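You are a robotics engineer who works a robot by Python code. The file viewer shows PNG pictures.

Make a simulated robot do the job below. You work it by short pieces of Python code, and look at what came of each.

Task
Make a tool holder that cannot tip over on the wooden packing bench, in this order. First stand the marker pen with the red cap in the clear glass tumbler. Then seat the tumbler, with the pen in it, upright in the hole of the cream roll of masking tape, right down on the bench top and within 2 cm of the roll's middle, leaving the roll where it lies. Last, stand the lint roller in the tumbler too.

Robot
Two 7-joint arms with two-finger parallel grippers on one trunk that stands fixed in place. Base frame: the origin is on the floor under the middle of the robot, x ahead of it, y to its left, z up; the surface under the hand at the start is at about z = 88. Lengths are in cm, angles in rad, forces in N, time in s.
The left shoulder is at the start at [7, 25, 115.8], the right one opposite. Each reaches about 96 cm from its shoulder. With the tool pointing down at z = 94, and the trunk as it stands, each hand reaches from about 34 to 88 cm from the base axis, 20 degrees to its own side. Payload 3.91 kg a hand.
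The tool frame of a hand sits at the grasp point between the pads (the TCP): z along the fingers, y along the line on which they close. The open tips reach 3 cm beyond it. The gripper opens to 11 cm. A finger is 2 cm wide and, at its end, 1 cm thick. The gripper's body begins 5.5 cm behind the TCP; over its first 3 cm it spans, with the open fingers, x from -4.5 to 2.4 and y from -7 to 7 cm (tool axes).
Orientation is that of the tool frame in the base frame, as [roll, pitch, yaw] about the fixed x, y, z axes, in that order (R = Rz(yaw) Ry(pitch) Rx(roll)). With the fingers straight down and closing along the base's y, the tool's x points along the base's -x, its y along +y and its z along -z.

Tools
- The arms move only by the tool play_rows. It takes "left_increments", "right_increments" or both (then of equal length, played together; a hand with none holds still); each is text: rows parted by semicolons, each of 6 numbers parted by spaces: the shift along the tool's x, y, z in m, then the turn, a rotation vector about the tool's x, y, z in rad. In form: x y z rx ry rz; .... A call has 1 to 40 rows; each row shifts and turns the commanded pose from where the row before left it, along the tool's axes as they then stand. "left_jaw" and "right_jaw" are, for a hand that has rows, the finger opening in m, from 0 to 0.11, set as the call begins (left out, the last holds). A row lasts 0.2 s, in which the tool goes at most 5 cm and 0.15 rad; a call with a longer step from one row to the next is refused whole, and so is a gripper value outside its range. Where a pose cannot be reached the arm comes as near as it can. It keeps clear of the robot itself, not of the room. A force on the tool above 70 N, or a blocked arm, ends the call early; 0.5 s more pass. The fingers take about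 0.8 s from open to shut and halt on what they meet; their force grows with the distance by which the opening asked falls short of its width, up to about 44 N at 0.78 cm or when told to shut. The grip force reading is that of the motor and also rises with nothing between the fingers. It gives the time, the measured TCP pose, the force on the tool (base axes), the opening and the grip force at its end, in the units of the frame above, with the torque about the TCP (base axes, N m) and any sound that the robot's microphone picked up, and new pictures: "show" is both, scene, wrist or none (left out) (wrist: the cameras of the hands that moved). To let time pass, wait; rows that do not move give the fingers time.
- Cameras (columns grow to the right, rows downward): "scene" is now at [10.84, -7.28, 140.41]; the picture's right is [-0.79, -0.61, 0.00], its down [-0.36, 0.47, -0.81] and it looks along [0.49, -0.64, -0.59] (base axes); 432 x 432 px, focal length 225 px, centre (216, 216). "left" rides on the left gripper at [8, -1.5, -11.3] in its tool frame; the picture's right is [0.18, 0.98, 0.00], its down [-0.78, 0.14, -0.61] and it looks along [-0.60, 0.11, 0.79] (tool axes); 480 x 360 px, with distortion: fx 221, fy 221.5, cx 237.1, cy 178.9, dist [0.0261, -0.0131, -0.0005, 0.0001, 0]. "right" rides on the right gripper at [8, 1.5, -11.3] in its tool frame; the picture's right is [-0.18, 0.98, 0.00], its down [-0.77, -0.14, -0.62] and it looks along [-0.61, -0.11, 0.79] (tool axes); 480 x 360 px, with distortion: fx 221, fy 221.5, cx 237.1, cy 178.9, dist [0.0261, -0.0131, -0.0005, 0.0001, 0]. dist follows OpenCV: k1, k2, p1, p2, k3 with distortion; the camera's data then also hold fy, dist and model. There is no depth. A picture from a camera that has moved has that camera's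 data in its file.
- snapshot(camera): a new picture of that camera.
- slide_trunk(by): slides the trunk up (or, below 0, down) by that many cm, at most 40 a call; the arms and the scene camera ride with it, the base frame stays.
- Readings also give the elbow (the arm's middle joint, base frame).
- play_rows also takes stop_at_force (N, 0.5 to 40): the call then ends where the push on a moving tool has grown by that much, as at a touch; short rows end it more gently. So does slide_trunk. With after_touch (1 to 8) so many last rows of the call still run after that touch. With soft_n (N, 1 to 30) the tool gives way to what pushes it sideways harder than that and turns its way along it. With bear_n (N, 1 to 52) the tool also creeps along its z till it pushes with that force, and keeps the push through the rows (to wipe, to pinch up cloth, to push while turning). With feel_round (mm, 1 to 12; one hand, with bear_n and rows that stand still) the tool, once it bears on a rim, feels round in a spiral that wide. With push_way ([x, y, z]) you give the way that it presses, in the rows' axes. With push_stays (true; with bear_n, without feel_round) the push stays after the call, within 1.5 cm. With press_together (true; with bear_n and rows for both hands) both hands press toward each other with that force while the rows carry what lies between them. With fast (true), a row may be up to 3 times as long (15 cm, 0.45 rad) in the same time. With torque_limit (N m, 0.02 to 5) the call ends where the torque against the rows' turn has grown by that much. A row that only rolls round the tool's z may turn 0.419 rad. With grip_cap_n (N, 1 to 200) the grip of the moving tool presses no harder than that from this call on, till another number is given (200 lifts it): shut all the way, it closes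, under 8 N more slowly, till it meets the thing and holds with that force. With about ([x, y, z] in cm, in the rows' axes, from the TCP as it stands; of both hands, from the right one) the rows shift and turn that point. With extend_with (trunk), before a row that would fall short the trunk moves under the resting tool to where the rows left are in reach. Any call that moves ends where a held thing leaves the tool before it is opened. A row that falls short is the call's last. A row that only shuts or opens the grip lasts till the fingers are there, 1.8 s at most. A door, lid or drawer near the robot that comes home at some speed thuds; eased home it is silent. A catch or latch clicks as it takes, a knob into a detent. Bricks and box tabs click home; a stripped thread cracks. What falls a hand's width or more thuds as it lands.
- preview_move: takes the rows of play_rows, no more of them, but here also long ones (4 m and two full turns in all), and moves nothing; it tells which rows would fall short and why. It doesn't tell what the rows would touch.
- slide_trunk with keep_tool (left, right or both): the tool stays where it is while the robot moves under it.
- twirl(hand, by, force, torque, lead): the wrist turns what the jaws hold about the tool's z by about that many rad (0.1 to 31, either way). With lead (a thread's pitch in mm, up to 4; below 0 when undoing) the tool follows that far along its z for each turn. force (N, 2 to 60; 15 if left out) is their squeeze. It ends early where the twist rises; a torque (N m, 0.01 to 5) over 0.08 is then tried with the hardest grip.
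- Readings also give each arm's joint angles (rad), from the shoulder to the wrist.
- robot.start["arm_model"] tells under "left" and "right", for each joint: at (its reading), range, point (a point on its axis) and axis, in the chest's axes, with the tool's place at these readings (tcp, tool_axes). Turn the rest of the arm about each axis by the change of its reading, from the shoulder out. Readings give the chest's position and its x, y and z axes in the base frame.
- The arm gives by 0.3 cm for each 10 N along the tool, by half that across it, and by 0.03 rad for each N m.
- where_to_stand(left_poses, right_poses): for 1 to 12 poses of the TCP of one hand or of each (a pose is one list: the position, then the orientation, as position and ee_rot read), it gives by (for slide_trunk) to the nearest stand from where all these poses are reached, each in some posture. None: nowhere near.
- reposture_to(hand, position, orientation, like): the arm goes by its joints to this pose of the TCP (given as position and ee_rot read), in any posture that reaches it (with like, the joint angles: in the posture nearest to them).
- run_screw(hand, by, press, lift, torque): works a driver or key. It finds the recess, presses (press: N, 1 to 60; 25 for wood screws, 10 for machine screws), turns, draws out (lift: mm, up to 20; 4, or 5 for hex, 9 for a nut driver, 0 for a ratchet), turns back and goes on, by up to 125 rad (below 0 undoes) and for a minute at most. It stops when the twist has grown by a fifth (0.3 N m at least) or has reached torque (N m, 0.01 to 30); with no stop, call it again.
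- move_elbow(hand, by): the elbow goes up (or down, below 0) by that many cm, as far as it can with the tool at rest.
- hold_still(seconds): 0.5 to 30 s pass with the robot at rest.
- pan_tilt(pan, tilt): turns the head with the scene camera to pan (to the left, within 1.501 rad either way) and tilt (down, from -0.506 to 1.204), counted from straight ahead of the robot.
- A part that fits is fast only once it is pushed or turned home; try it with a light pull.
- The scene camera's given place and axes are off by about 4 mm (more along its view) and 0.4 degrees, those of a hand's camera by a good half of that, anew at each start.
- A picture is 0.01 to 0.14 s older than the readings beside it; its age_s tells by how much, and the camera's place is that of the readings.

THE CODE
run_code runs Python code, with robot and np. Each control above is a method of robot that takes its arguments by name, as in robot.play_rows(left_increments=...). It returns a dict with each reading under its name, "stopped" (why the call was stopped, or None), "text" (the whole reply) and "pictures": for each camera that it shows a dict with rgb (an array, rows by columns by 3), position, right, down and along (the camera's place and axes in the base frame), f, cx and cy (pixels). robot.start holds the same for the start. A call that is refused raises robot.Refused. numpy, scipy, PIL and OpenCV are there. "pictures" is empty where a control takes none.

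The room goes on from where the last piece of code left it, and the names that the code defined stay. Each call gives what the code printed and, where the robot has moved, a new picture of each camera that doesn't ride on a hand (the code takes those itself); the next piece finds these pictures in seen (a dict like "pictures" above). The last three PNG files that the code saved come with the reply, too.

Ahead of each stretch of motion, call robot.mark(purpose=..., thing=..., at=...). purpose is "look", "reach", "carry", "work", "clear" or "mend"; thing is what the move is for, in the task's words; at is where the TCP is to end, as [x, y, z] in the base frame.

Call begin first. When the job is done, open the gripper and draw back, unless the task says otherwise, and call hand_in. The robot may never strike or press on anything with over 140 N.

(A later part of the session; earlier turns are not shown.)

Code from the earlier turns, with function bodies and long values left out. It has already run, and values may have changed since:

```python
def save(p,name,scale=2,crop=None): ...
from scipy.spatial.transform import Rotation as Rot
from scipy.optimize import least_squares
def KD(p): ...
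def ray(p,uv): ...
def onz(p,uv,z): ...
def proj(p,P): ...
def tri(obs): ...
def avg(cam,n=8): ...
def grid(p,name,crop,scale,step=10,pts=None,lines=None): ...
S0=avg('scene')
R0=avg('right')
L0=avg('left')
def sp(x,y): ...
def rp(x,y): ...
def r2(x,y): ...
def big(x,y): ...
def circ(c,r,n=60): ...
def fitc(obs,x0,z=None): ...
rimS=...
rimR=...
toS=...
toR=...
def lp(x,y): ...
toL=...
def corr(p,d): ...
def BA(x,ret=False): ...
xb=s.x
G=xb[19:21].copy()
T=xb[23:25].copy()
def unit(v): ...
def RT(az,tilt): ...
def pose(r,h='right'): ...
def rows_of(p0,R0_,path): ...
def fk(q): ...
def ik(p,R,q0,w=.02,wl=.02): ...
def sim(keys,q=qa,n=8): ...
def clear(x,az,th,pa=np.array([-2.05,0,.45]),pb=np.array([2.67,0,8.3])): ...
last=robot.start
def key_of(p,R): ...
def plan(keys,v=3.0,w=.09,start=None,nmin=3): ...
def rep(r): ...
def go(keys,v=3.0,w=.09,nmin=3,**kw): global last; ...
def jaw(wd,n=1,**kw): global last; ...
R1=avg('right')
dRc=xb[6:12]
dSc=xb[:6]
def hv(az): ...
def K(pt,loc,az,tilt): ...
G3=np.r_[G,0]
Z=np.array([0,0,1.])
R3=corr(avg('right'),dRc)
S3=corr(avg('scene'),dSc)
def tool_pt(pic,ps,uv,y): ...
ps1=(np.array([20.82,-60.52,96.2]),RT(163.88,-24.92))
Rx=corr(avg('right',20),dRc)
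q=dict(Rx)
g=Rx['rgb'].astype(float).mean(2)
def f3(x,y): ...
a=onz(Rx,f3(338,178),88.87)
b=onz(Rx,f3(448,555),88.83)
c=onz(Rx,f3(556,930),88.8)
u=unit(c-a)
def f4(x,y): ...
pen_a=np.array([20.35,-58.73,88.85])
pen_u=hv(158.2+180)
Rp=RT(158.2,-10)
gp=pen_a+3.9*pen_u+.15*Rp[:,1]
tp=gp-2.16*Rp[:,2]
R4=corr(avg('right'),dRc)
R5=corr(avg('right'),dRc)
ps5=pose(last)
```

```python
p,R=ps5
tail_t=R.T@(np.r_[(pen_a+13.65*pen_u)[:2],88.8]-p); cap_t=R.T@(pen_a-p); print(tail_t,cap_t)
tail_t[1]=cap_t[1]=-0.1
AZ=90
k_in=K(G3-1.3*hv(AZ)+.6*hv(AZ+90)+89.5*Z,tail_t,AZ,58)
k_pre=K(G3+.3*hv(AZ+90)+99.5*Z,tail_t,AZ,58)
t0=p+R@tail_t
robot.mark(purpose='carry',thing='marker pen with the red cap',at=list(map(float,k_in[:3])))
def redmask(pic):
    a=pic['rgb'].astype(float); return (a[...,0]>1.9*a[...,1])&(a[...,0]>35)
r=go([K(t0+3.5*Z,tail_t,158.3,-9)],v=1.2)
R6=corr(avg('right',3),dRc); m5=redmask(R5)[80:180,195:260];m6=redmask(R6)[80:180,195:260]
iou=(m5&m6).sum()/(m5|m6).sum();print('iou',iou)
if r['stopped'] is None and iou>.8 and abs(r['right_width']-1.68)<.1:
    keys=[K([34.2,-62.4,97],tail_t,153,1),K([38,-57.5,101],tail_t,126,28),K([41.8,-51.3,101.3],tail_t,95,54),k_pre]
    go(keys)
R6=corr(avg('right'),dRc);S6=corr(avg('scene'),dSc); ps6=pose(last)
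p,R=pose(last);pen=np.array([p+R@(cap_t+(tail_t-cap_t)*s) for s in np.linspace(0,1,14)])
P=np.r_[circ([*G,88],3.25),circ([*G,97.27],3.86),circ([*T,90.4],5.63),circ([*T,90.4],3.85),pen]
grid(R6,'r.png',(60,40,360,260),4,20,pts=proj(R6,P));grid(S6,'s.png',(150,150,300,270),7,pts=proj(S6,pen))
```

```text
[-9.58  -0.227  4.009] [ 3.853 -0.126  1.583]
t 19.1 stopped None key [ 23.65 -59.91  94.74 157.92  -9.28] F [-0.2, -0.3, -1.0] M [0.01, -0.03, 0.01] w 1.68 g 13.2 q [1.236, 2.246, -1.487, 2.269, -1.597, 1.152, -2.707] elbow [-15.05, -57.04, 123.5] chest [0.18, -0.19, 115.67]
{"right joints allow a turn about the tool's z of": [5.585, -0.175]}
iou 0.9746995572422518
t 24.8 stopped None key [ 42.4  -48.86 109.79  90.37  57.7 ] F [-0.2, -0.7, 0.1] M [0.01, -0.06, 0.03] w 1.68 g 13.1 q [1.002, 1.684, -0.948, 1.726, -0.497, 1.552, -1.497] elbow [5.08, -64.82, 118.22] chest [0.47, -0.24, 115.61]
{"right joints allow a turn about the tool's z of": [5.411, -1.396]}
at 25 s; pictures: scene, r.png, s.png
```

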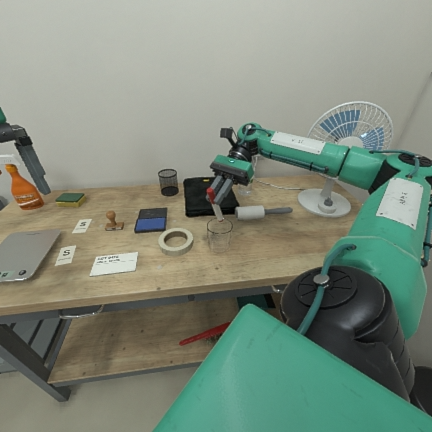

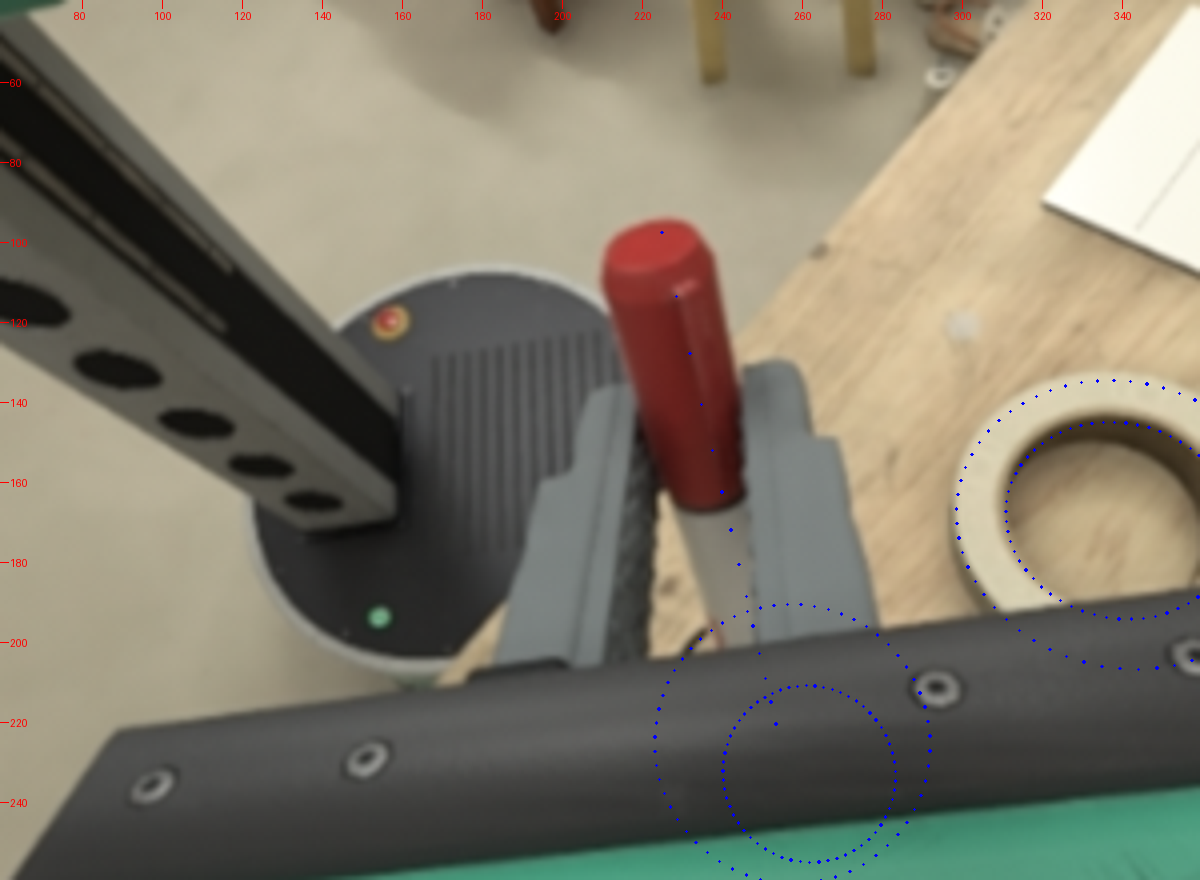

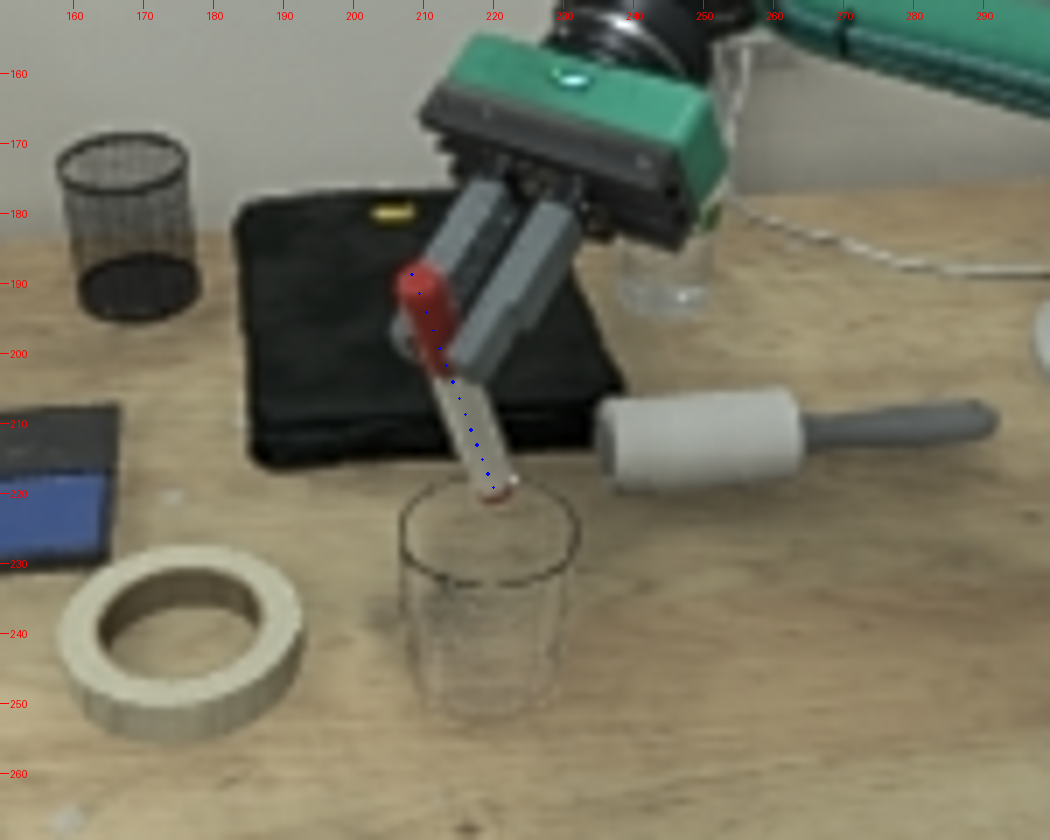

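```python
from scipy.ndimage import map_coordinates,gaussian_filter1d
def uncorr(p,d):
    q=dict(p);A2=np.array([p['right'],p['down'],p['along']]).T;A=A2@Rot.from_rotvec(d[3:]).as_matrix().T
    q['position']=p['position']-A@d[:3];q['right'],q['down'],q['along']=A.T;return q
grid(R6,'r.png',(250,80,400,210),8)
grid(R3,'r2.png',(300,100,470,210),7)
```

```text
at 25 s; pictures: r.png, r2.png
```

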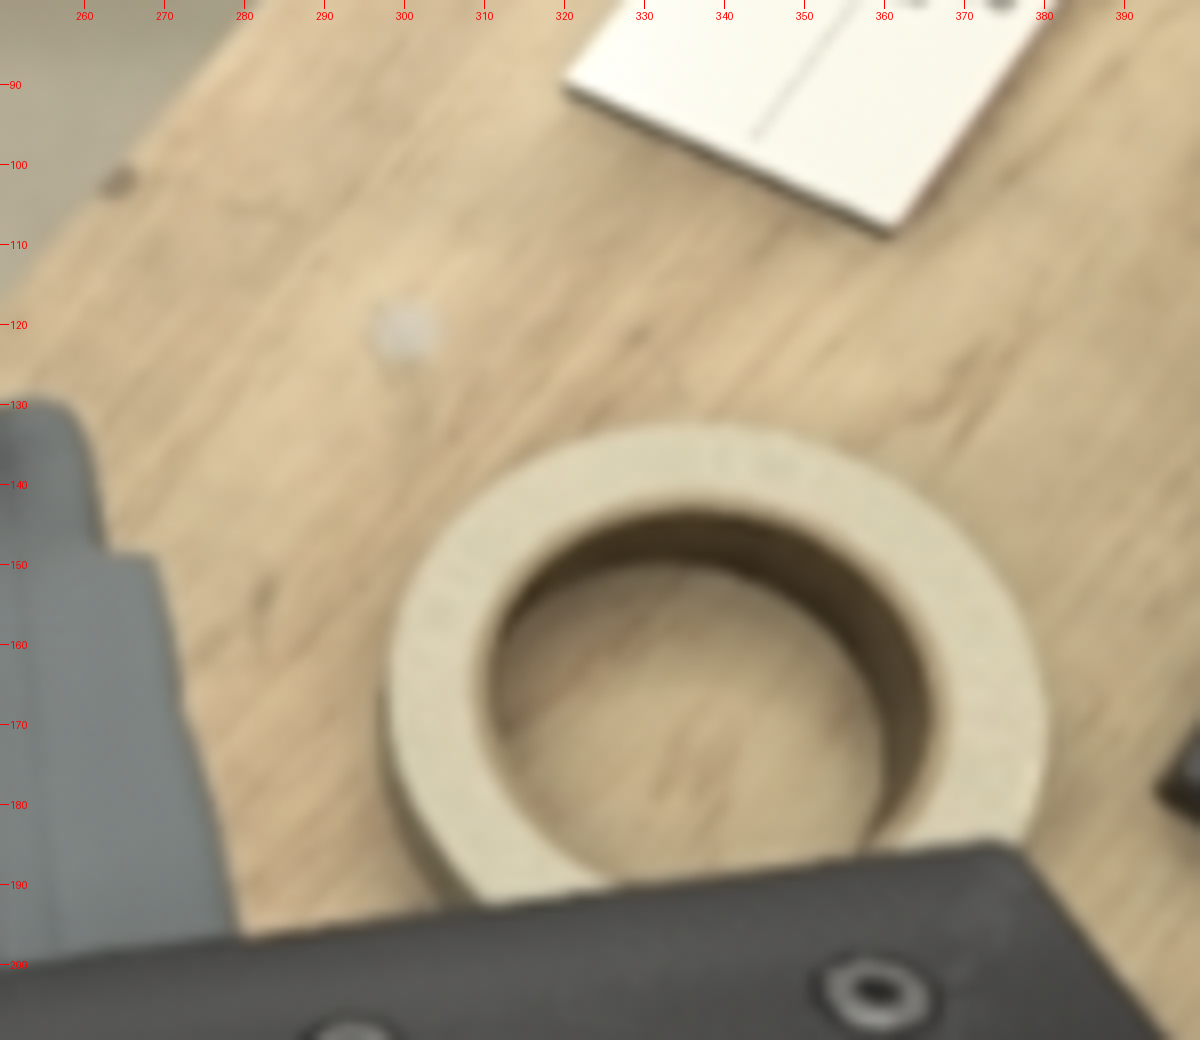

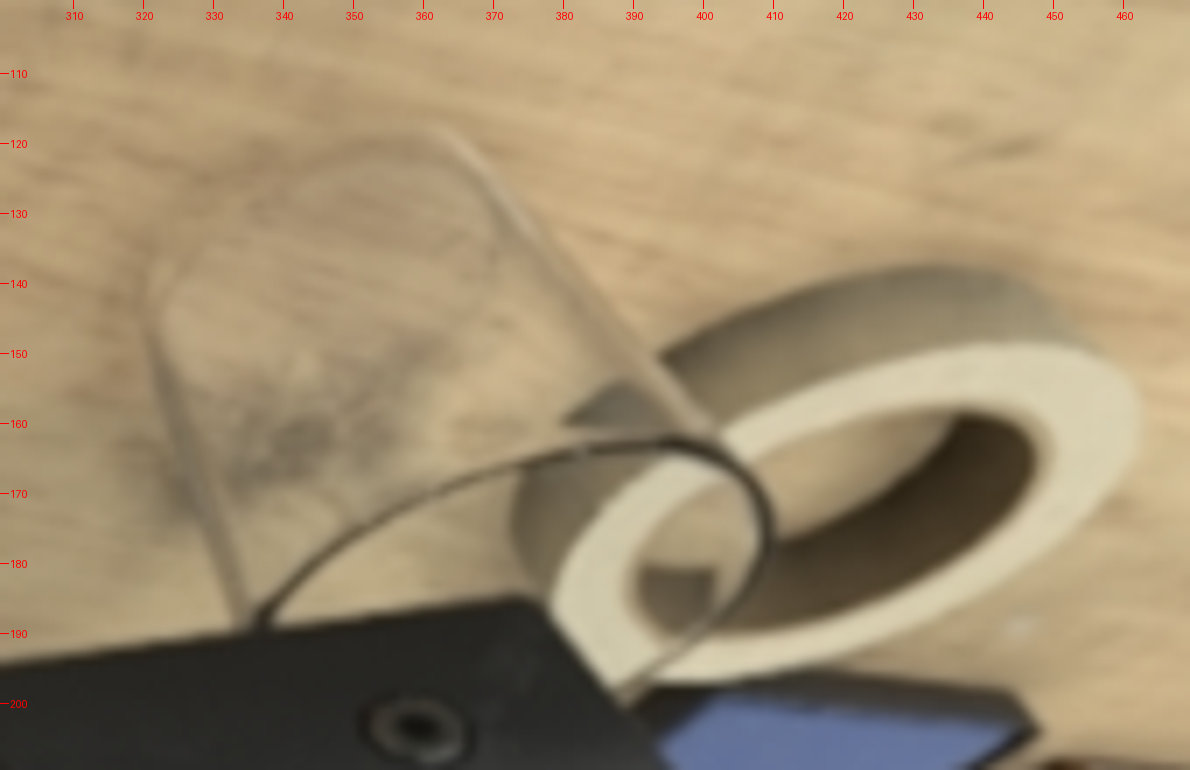

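```python
def mk(c,s): return lambda x,y:(x/s+c[0]-.5,y/s+c[1]-.5)
g6=mk((250,80),8);g3=mk((300,100),7);g1=mk((320,140),8);g3b=mk((60,40),4)
RAW={'S':S0,'L':L0,'R':R0,'R1':R1,'R3':uncorr(R3,dRc),'R6':uncorr(R6,dRc)}
PTS=[([('S',sp(1178,234)),('R',r2(150,377)),('R1',big(321,427)),('R3',g3b(264,459))],0),([('S',sp(535,590)),('R',rp(615,2))],0),
 ([('S',sp(78,579)),('R',big(775,366)),('L',lp(881,318)),('R6',g6(405,332))],0),([('S',sp(198,210)),('R',rp(457,878)),('L',lp(229,732))],0),
 ([('R',big(843,293)),('L',big(339,36)),('R6',g6(118,182))],0),([('R',big(779,455)),('L',big(297,246)),('R6',g6(893,232))],None),
 ([('R1',big(620,395)),('R',r2(684,402))],None)]
CIR=[('S',rimS,'rim'),('R',rimR,'rim'),('R3',[g3(*a) for a in [(263,616),(305,565),(365,524),(440,490),(540,460),(660,443),(715,457),(755,495),(767,540),(735,605),(680,655)]],'rim'),
('S',toS,'to'),('R',toR,'to'),('L',toL,'to'),('R6',[g6(*a) for a in [(450,862),(403,770),(390,680),(410,580),(480,490),(580,438),(700,422),(850,455),(960,530),(1025,630),(1047,730),(1035,805)]],'to'),
('R3',[g3(*a) for a in [(552,605),(600,525),(800,397),(900,360),(1020,342),(1100,358),(1141,420),(1085,520),(980,600),(850,660),(740,682)]],'to'),
('R6',[g6(*a) for a in [(490,690),(510,615),(580,540),(690,510),(800,535),(885,605),(932,710),(912,795)]],'ti'),('R3',[g3(*a) for a in [(980,416),(1034,460),(1000,520),(900,590),(790,628)]],'ti')]
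FIN=[('R1',ps1,(197,139.3),1,-2.5),('R1',ps1,(204.3,160.5),-1,-2.5),('R1',ps1,(268.5,127.3),1,2.5)]+[('R',pose(robot.start),big(*uv),sx,y) for uv,sx,y in [((399,367),1,-5.5),((420,420),-1,-5.5),((781,301),1,5.5),((780,360),-1,5.5)]]
def BA2(x):
    C={k:corr(v,x[0:6] if k[0]=='S' else x[6:12] if k[0]=='R' else x[12:18]) for k,v in RAW.items()}
    zb=x[18]; cs={'rim':x[19:23],'to':x[23:27],'ti':np.r_[x[23:26],x[27]]}
    res=[*(x[0:3]/[.3,.3,.5]),*(x[3:6]/.006),*(x[6:9]/[.17,.17,.3]),*(x[9:12]/.0035),*(x[12:15]/[.17,.17,.3]),*(x[15:18]/.0035),(zb-87.96)/.06,(x[28]-.95)/.1,(x[29]-2.95)/.1,x[30]/.1]
    for o,h in PTS:
        X,_=tri([(C[c],uv) for c,uv in o])
        if h is not None: X=np.mean([onz(C[c],uv,zb+h) for c,uv in o],0)
        for c,uv in o: res+=list((proj(C[c],X)[0]-uv)/.45)
    for c,uvs,n in CIR:
        cc=cs[n]
        for uv in uvs:
            P=onz(C[c],uv,cc[2]); res.append((np.hypot(*(P[:2]-cc[:2]))-cc[3])/(np.linalg.norm(P-C[c]['position'])/221*.5))
    for c,(p,R),uv,sx,y in FIN: res+=list((proj(C[c],p+R@np.array([sx*x[28],y+np.sign(y)*x[30],x[29]]))[0]-uv)/.7)
    return np.array(res)
s=least_squares(BA2,np.r_[xb,.95,2.95,0]); xc=s.x; print(xc[:6],xc[6:12],xc[12:18],xc[18:],np.std(s.fun),s.fun[-14:],sep='\n')
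dSc=xc[:6];dRc=xc[6:12];dLc=xc[12:18];G=xc[19:21].copy();T=xc[23:25].copy();G3=np.r_[G,0];T3=np.r_[T,0]
R3=corr(RAW['R3'],dRc)
grid(R3,'r2.png',(300,100,470,210),7,pts=proj(R3,np.r_[circ([*G,87.96],3.25,40),circ([*G,88.9],3.0,40),circ(xc[19:22],xc[22],40)]))
```

```text
[ 0.006  0.258 -0.413 -0.002  0.005  0.002]
[ 0.171  0.134 -0.243 -0.002 -0.     0.001]
[0.176 0.009 0.015 0.001 0.002 0.002]
[ 87.985  42.514 -50.494  97.12    3.93   54.928 -42.779  90.502   5.658   3.725   0.943   2.801   0.116]
0.7421460413778489
[ 0.446 -0.351 -0.118 -0.148  0.388  0.021 -0.857 -0.732  0.511 -1.765  0.067  0.6   -0.409  0.95 ]
at 25 s; pictures: r2.png
```

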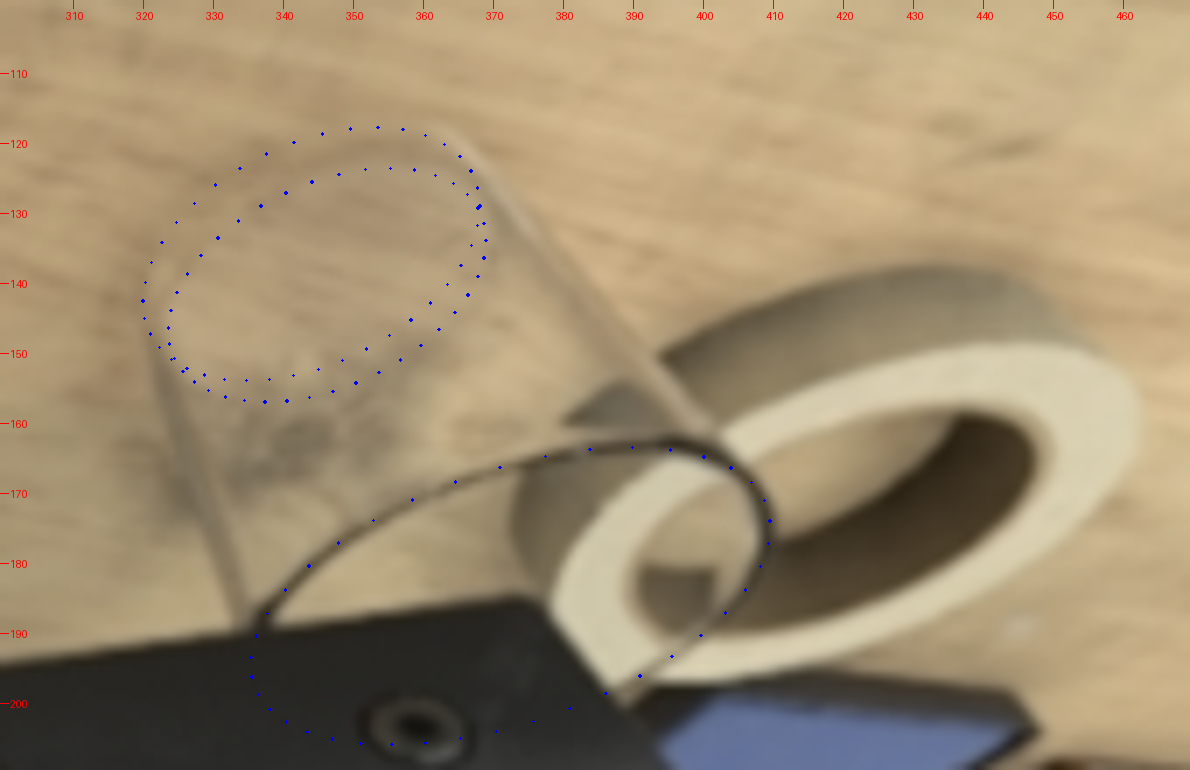

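```python
k_in=K(G3-1.4*hv(AZ)+.5*hv(AZ+90)+89.65*Z,tail_t,AZ,57.5)
robot.mark(purpose='carry',thing='marker pen with the red cap',at=list(map(float,k_in[:3])))
r=go([K(G3-1.2*hv(AZ)+.5*hv(AZ+90)+91.2*Z,tail_t,AZ,57.7)],v=1.6)
r=go([k_in],v=.5,stop_at_force=3)
S7=corr(avg('scene'),dSc);grid(S7,'s0.png',(180,180,280,270),8)
```

```text
t 26.6 stopped None key [ 42.05 -49.77 101.35  89.96  57.93] F [0.1, -0.8, -0.3] M [0.02, -0.01, 0.01] w 1.68 g 13.0 q [0.901, 1.693, -1.079, 1.712, -0.499, 1.44, -1.712] elbow [5.13, -64.87, 117.96] chest [0.46, -0.25, 115.61]
{"right joints allow a turn about the tool's z of": [4.712, -1.222]}
t 27.9 stopped None key [ 41.88 -50.13  99.86  90.02  57.93] F [1.0, -1.1, 0.5] M [-0.02, 0.0, 0.0] w 1.68 g 13.2 q [0.885, 1.686, -1.098, 1.698, -0.501, 1.429, -1.747] elbow [5.45, -64.7, 118.15] chest [0.46, -0.25, 115.61]
{"right joints allow a turn about the tool's z of": [4.712, -1.222]}
at 28 s; pictures: scene, s0.png
```

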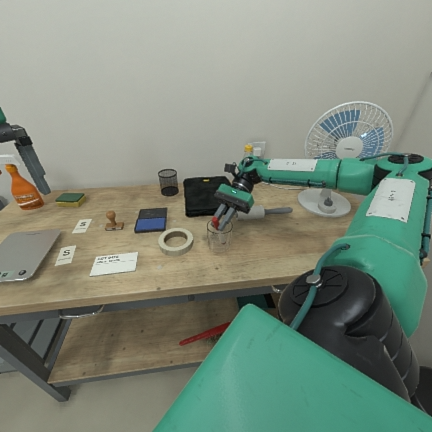

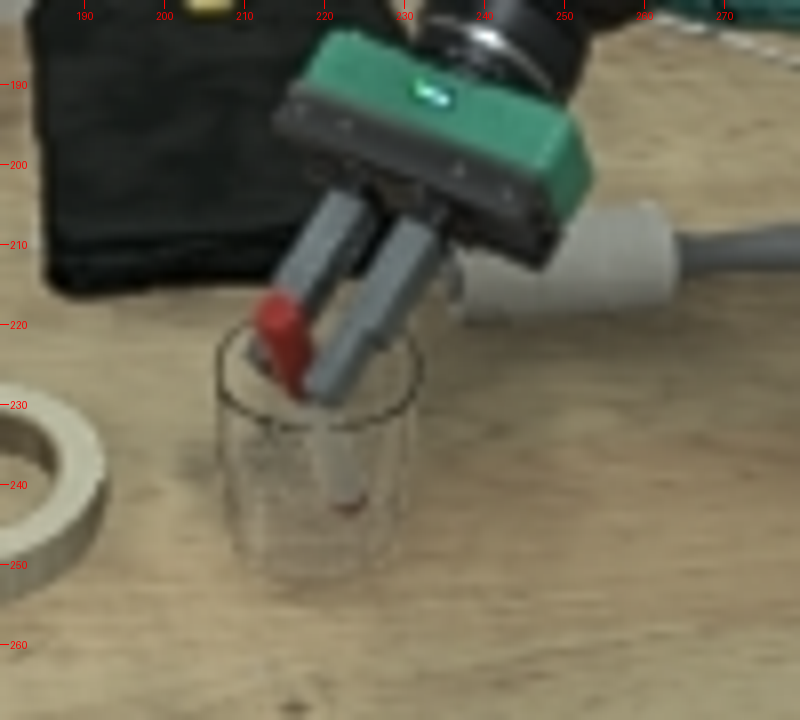

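```python
robot.mark(purpose='clear',thing='marker pen with the red cap',at=list(last['right_position']))
jaw(.028,n=2)
R8=corr(avg('right'),dRc);S8=corr(avg('scene'),dSc);grid(S8,'s0.png',(180,180,280,270),8)
grid(R8,'r.png',(150,50,350,230),5,20,pts=proj(R8,circ([*G,97.12],3.93)))
```

```text
t 28.7 stopped None key [ 41.93 -50.15  99.86  89.86  57.7 ] F [-0.1, 0.6, -0.8] M [0.0, 0.01, 0.01] w 2.79 g 0.1 q [0.885, 1.682, -1.094, 1.695, -0.508, 1.435, -1.737] elbow [5.35, -65.15, 118.07] chest [0.45, -0.25, 115.61]
{'left_mean force': [-0.34, -0.21, 0.0], 'right_mean force': [0.09, -0.01, 0.06], "right joints allow a turn about the tool's z of": [4.712, -1.222]}
at 29 s; pictures: scene, s0.png, r.png
```

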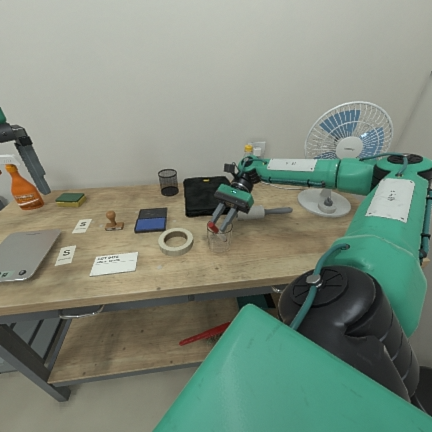

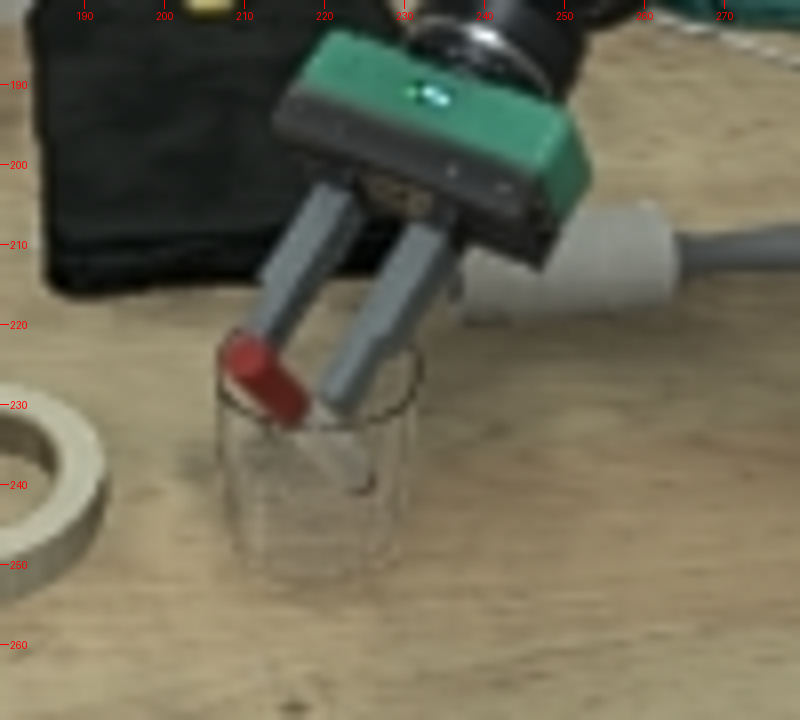

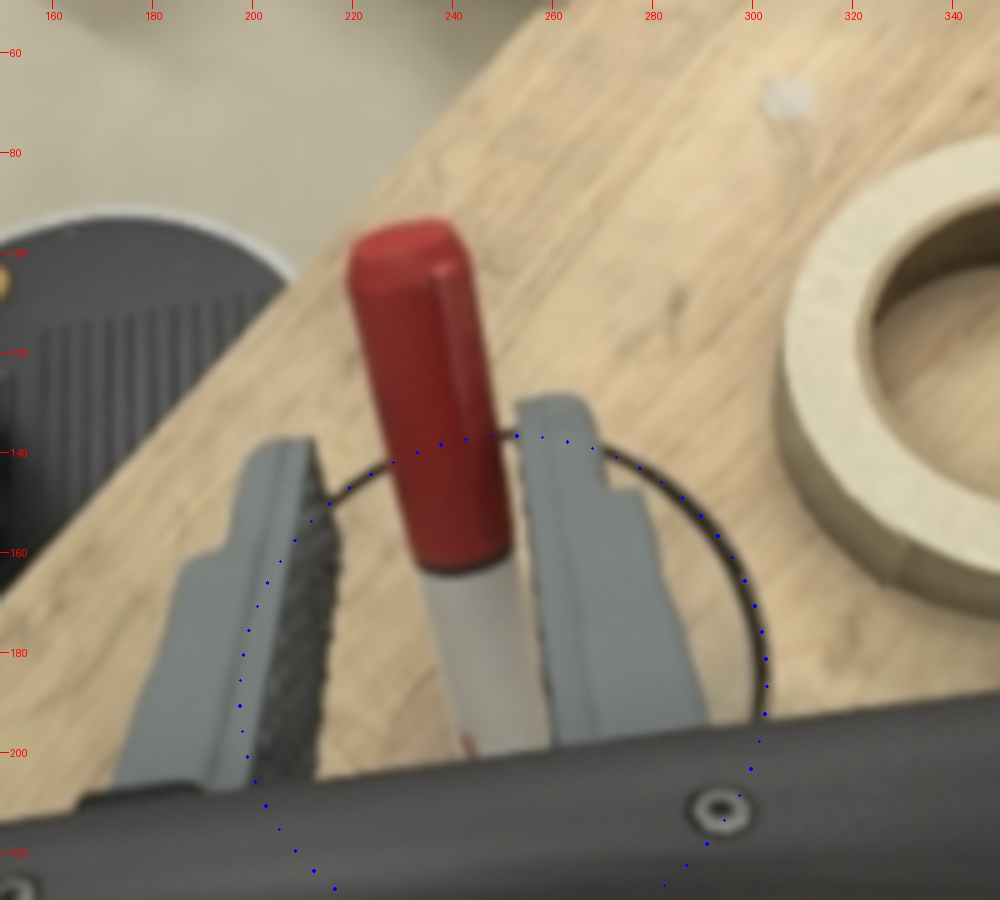

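```python
kg=K(G3+94.8*Z,np.array([0,0,1.]),90,35)
robot.mark(purpose='reach',thing='clear glass tumbler',at=list(map(float,kg[:3])))
keys=[K(G3+1.5*hv(90)+98.1*Z,np.array([-1,0,3.]),90,38),kg]
rows,path=plan(keys,v=1.3,w=.06)
print([round((p_+R_@[-1,0,3])[2],1) for p_,R_ in path])
go(keys,v=1.3,w=.06,right_jaw=.105)
R9=corr(avg('right'),dRc);S9=corr(avg('scene'),dSc);grid(S9,'s0.png',(180,180,280,270),8); ps9=pose(last)
grid(R9,'r.png',(120,20,470,250),3,20,pts=proj(R9,np.r_[circ([*G,97.12],3.93),circ([*G,88],3.3),circ([*T,90.5],3.75),circ([*T,90.5],5.66)]))
```

```text
[np.float64(97.5), np.float64(97.7), np.float64(97.9), np.float64(98.1), np.float64(98.1), np.float64(98.1), np.float64(98.1), np.float64(97.9), np.float64(97.0), np.float64(95.6), np.float64(94.0), np.float64(93.0), np.float64(92.6)]
t 31.7 stopped None key [ 42.62 -51.1   95.59  90.05  35.12] F [0.6, -0.3, 0.6] M [-0.02, -0.01, -0.01] w 10.48 g 0.1 q [0.852, 1.676, -1.025, 1.798, -0.92, 1.335, -1.567] elbow [5.67, -65.05, 118.1] chest [0.46, -0.24, 115.61]
{"right joints allow a turn about the tool's z of": [4.538, -1.396]}
at 32 s; pictures: scene, s0.png, r.png
```

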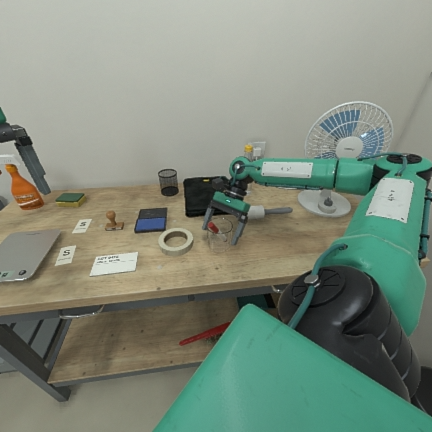

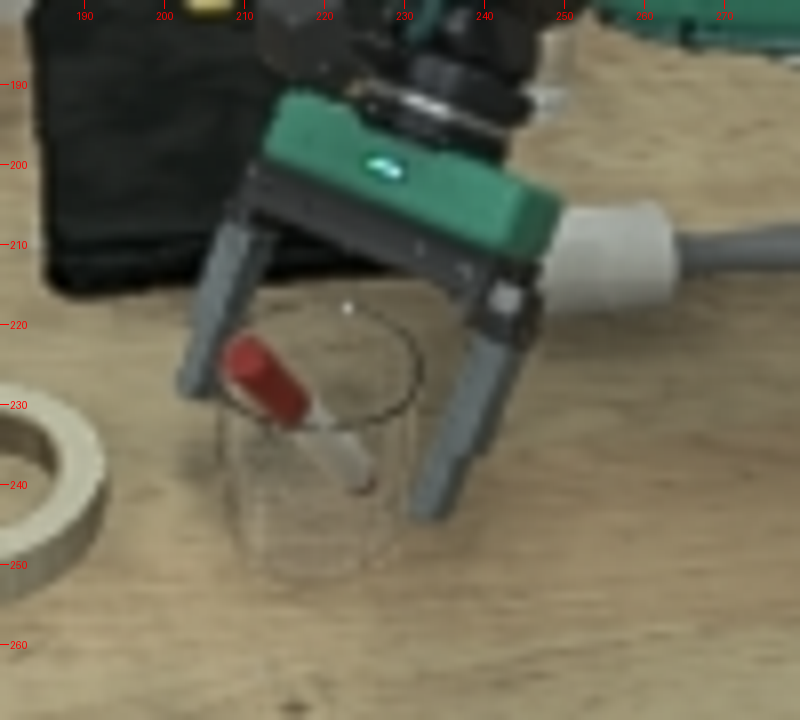

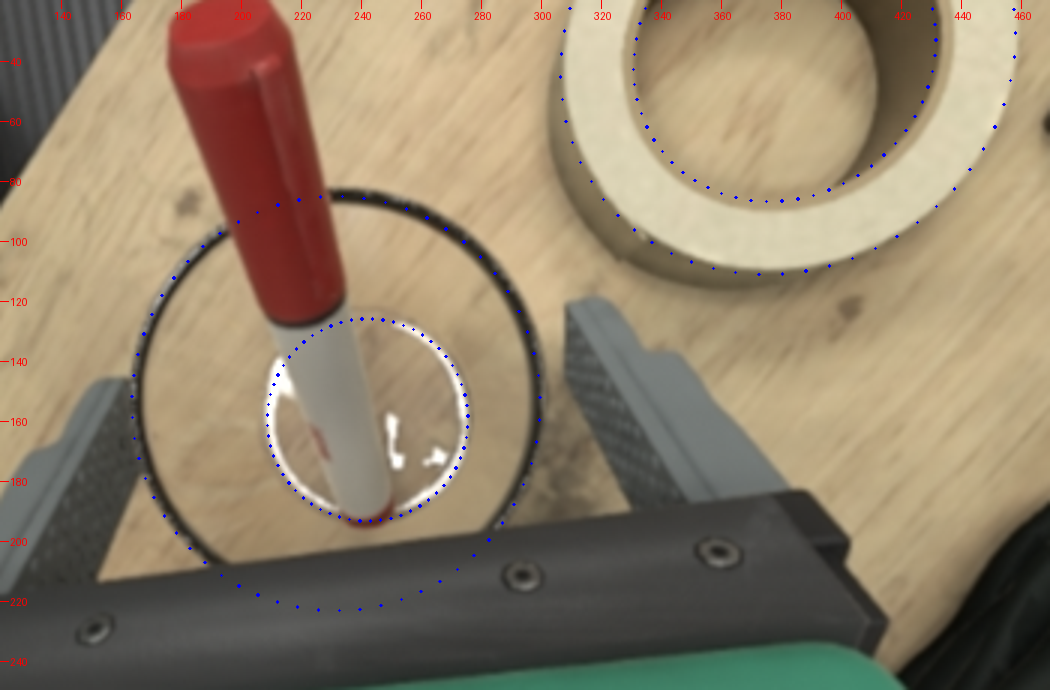

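```python
r=jaw(0,grip_cap_n=26)
R10=corr(avg('right'),dRc); ps10=pose(last)
p,R=ps10
base_t=R.T@(G3+87.98*Z-p); rim_t=R.T@(G3+97.12*Z-p); print(base_t,rim_t); base_t[1]-=rim_t[1]; rim_t[1]=0
kk=key_of(p,R); az,tl=kk[3:]
if 7.3<r['right_width']<8.3:
    k_seat=K(T3+87.98*Z,base_t,az,tl)
    robot.mark(purpose='carry',thing='clear glass tumbler',at=list(map(float,k_seat[:3])))
    go([K(G3+.04*(T3-G3)+90.8*Z,base_t,az,tl),K(G3+.45*(T3-G3)+93*Z,base_t,az,tl),K(T3+91.8*Z,base_t,az,tl)],v=1.5)
R11=corr(avg('right'),dRc);S11=corr(avg('scene'),dSc);L11=corr(avg('left'),dLc); ps11=pose(last);p,R=ps11
P=np.r_[circ(p+R@rim_t,3.93),circ(p+R@base_t,3.3),circ([*T,90.5],3.75),circ([*T,90.5],5.66)]
print(p+R@base_t,p+R@rim_t,T)
grid(S11,'s0.png',(140,180,220,270),9,pts=proj(S11,P[:120:2]))
grid(R11,'r.png',(140,60,340,230),6,20,pts=proj(R11,P))
grid(L11,'l.png',(0,0,120,105),8,pts=proj(L11,P[:120:2]))
```

```text
t 33.1 stopped None key [ 42.64 -51.07  95.63  90.05  34.95] F [-0.7, 1.3, 1.0] M [-0.03, -0.04, -0.01] w 7.78 g 26.8 q [0.852, 1.674, -1.023, 1.798, -0.923, 1.337, -1.564] elbow [5.84, -65.06, 118.06] chest [0.44, -0.22, 115.61]
{'left_mean force': [0.21, -0.01, 0.0], 'right_mean force': [-0.04, 0.59, 0.3], "right joints allow a turn about the tool's z of": [4.538, -1.396]}
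[-3.909 -0.173  6.6  ] [ 1.327 -0.116 -0.892]
t 36.5 stopped None key [ 55.02 -43.52  99.26  89.9   34.66] F [0.0, -0.4, -3.6] M [-0.03, -0.02, 0.0] w 7.78 g 27.3 q [1.065, 1.279, -0.949, 1.63, -1.129, 1.522, -1.248] elbow [19.13, -62.69, 110.21] chest [0.45, -0.23, 115.71]
{"right joints allow a turn about the tool's z of": [4.189, -1.745]}
[ 54.941 -42.982  91.608] [ 55.025 -42.936 100.748] [ 54.928 -42.779]
at 37 s; pictures: scene, s0.png, r.png, l.png
```

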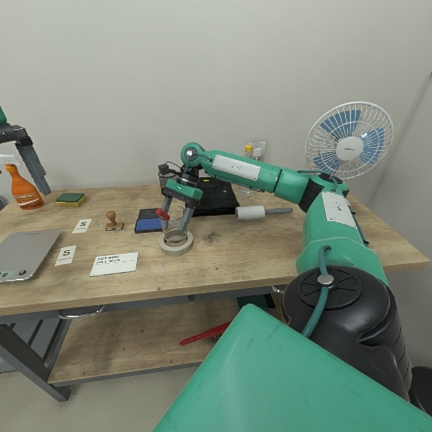

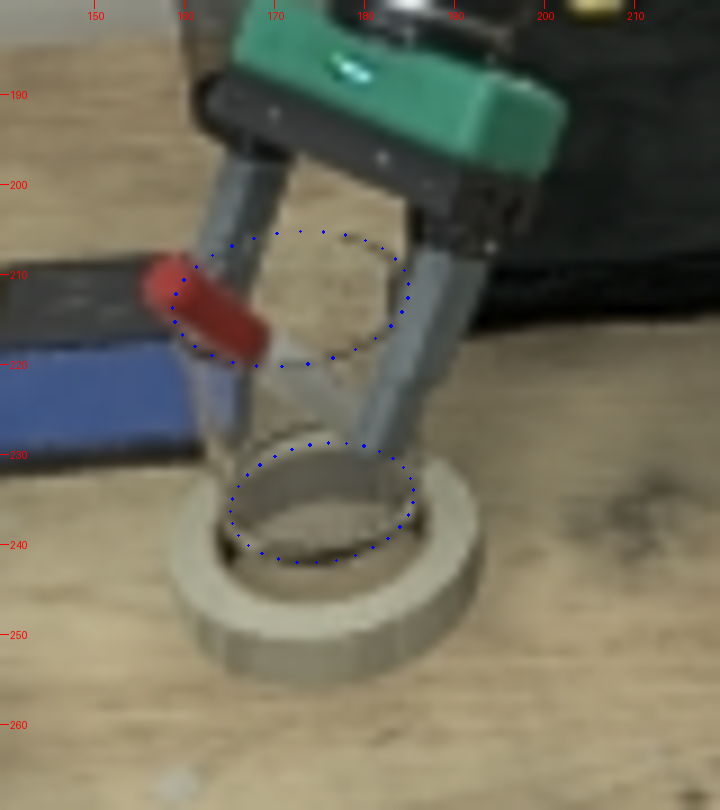

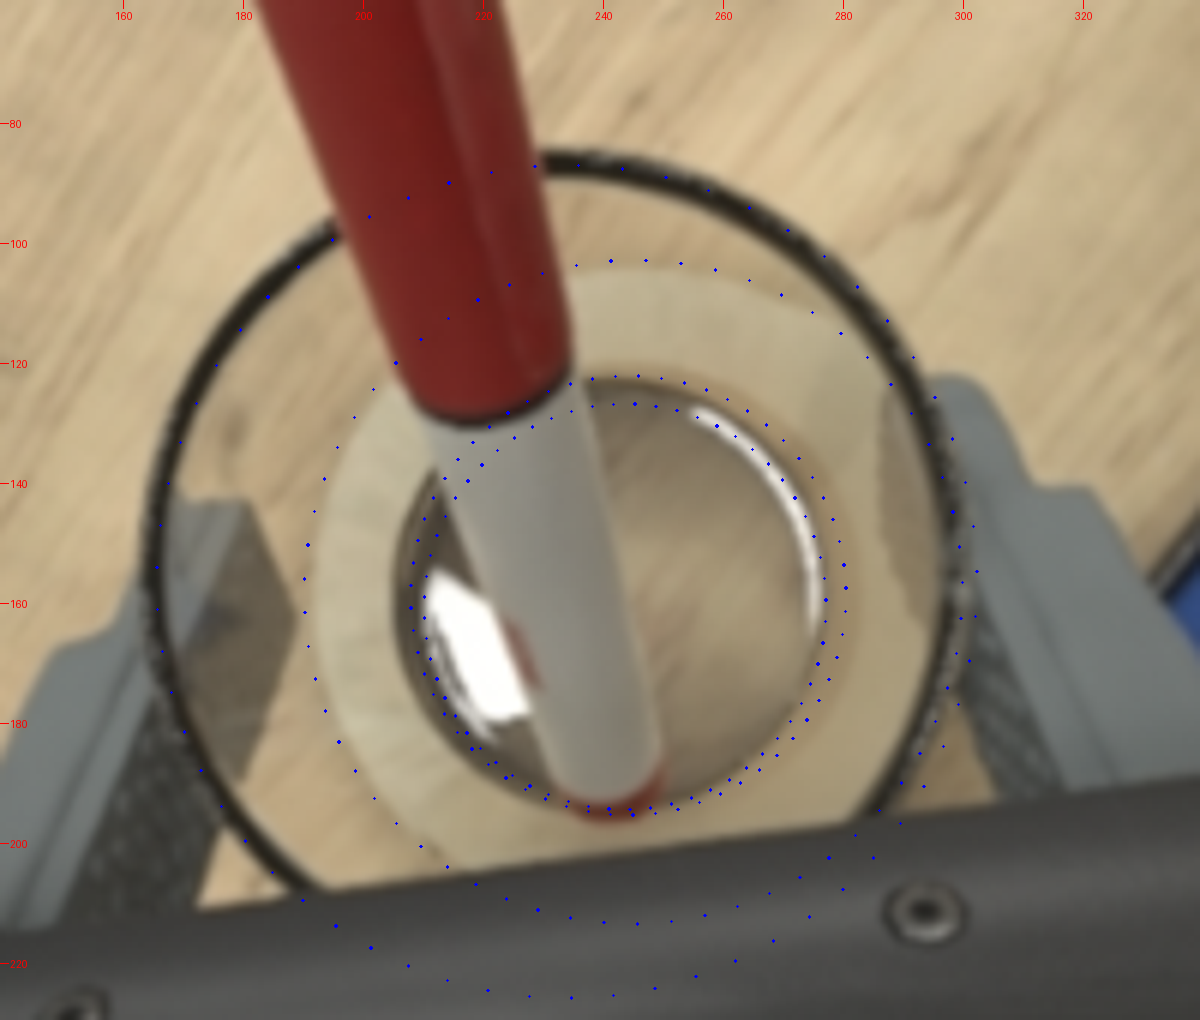

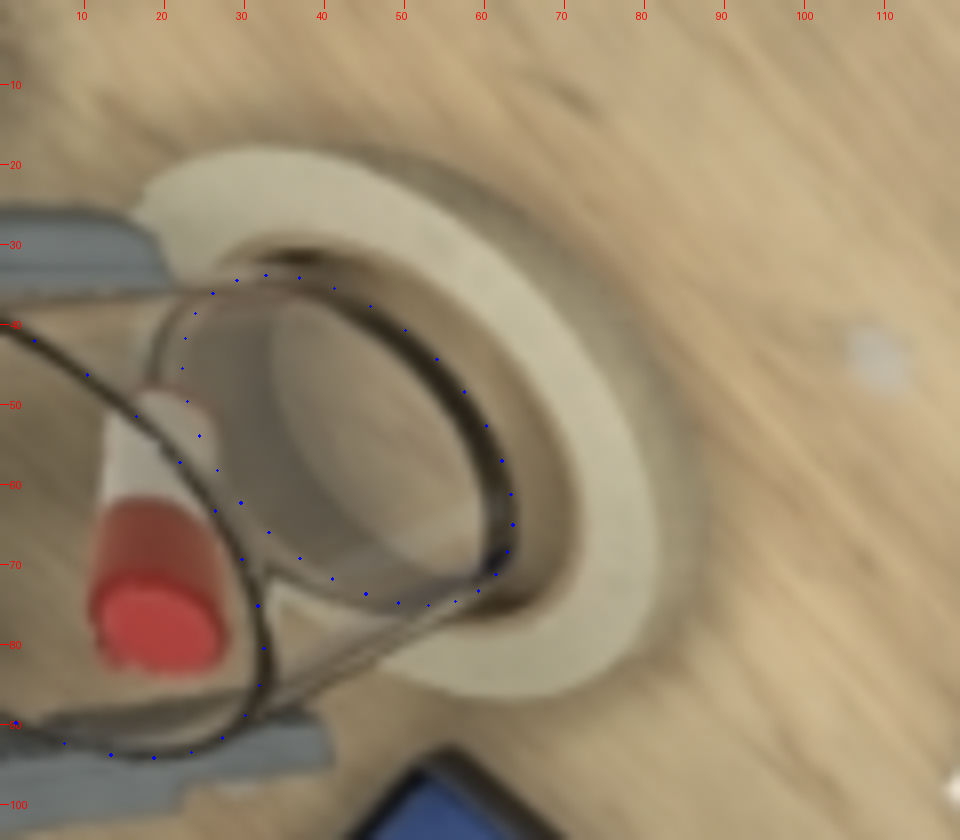

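```python
Tt=np.array([54.87,-42.82,0])
r=go([K(Tt+90.7*Z,base_t,az,tl),K(Tt+87.75*Z,base_t,az,tl)],v=.45,stop_at_force=4)
p,R=pose(last);print(p+R@base_t,p+R@rim_t)
R12=corr(avg('right'),dRc);S12=corr(avg('scene'),dSc);L12=corr(avg('left'),dLc)
P=np.r_[circ([*T,97.12],3.93),circ([*T,90.5],3.75),circ([*T,90.5],5.66)]
grid(S12,'s0.png',(140,180,220,270),9,pts=proj(S12,P[::2]))
grid(R12,'r.png',(140,60,340,230),6,20,pts=proj(R12,P))
grid(L12,'l.png',(0,0,120,105),8,pts=proj(L12,P[::2]))
```

```text
t 39.0 stopped None key [ 54.94 -43.38  95.6   90.11  35.01] F [0.0, -0.1, 0.4] M [-0.06, -0.12, -0.02] w 7.78 g 26.8 q [0.997, 1.283, -0.965, 1.63, -1.141, 1.445, -1.299] elbow [18.63, -62.9, 109.5] chest [0.4, -0.22, 115.72]
{"right joints allow a turn about the tool's z of": [4.363, -1.745]}
[ 54.93  -42.796  87.951] [ 54.93  -42.805  97.091]
at 39 s; pictures: scene, s0.png, r.png, l.png
```

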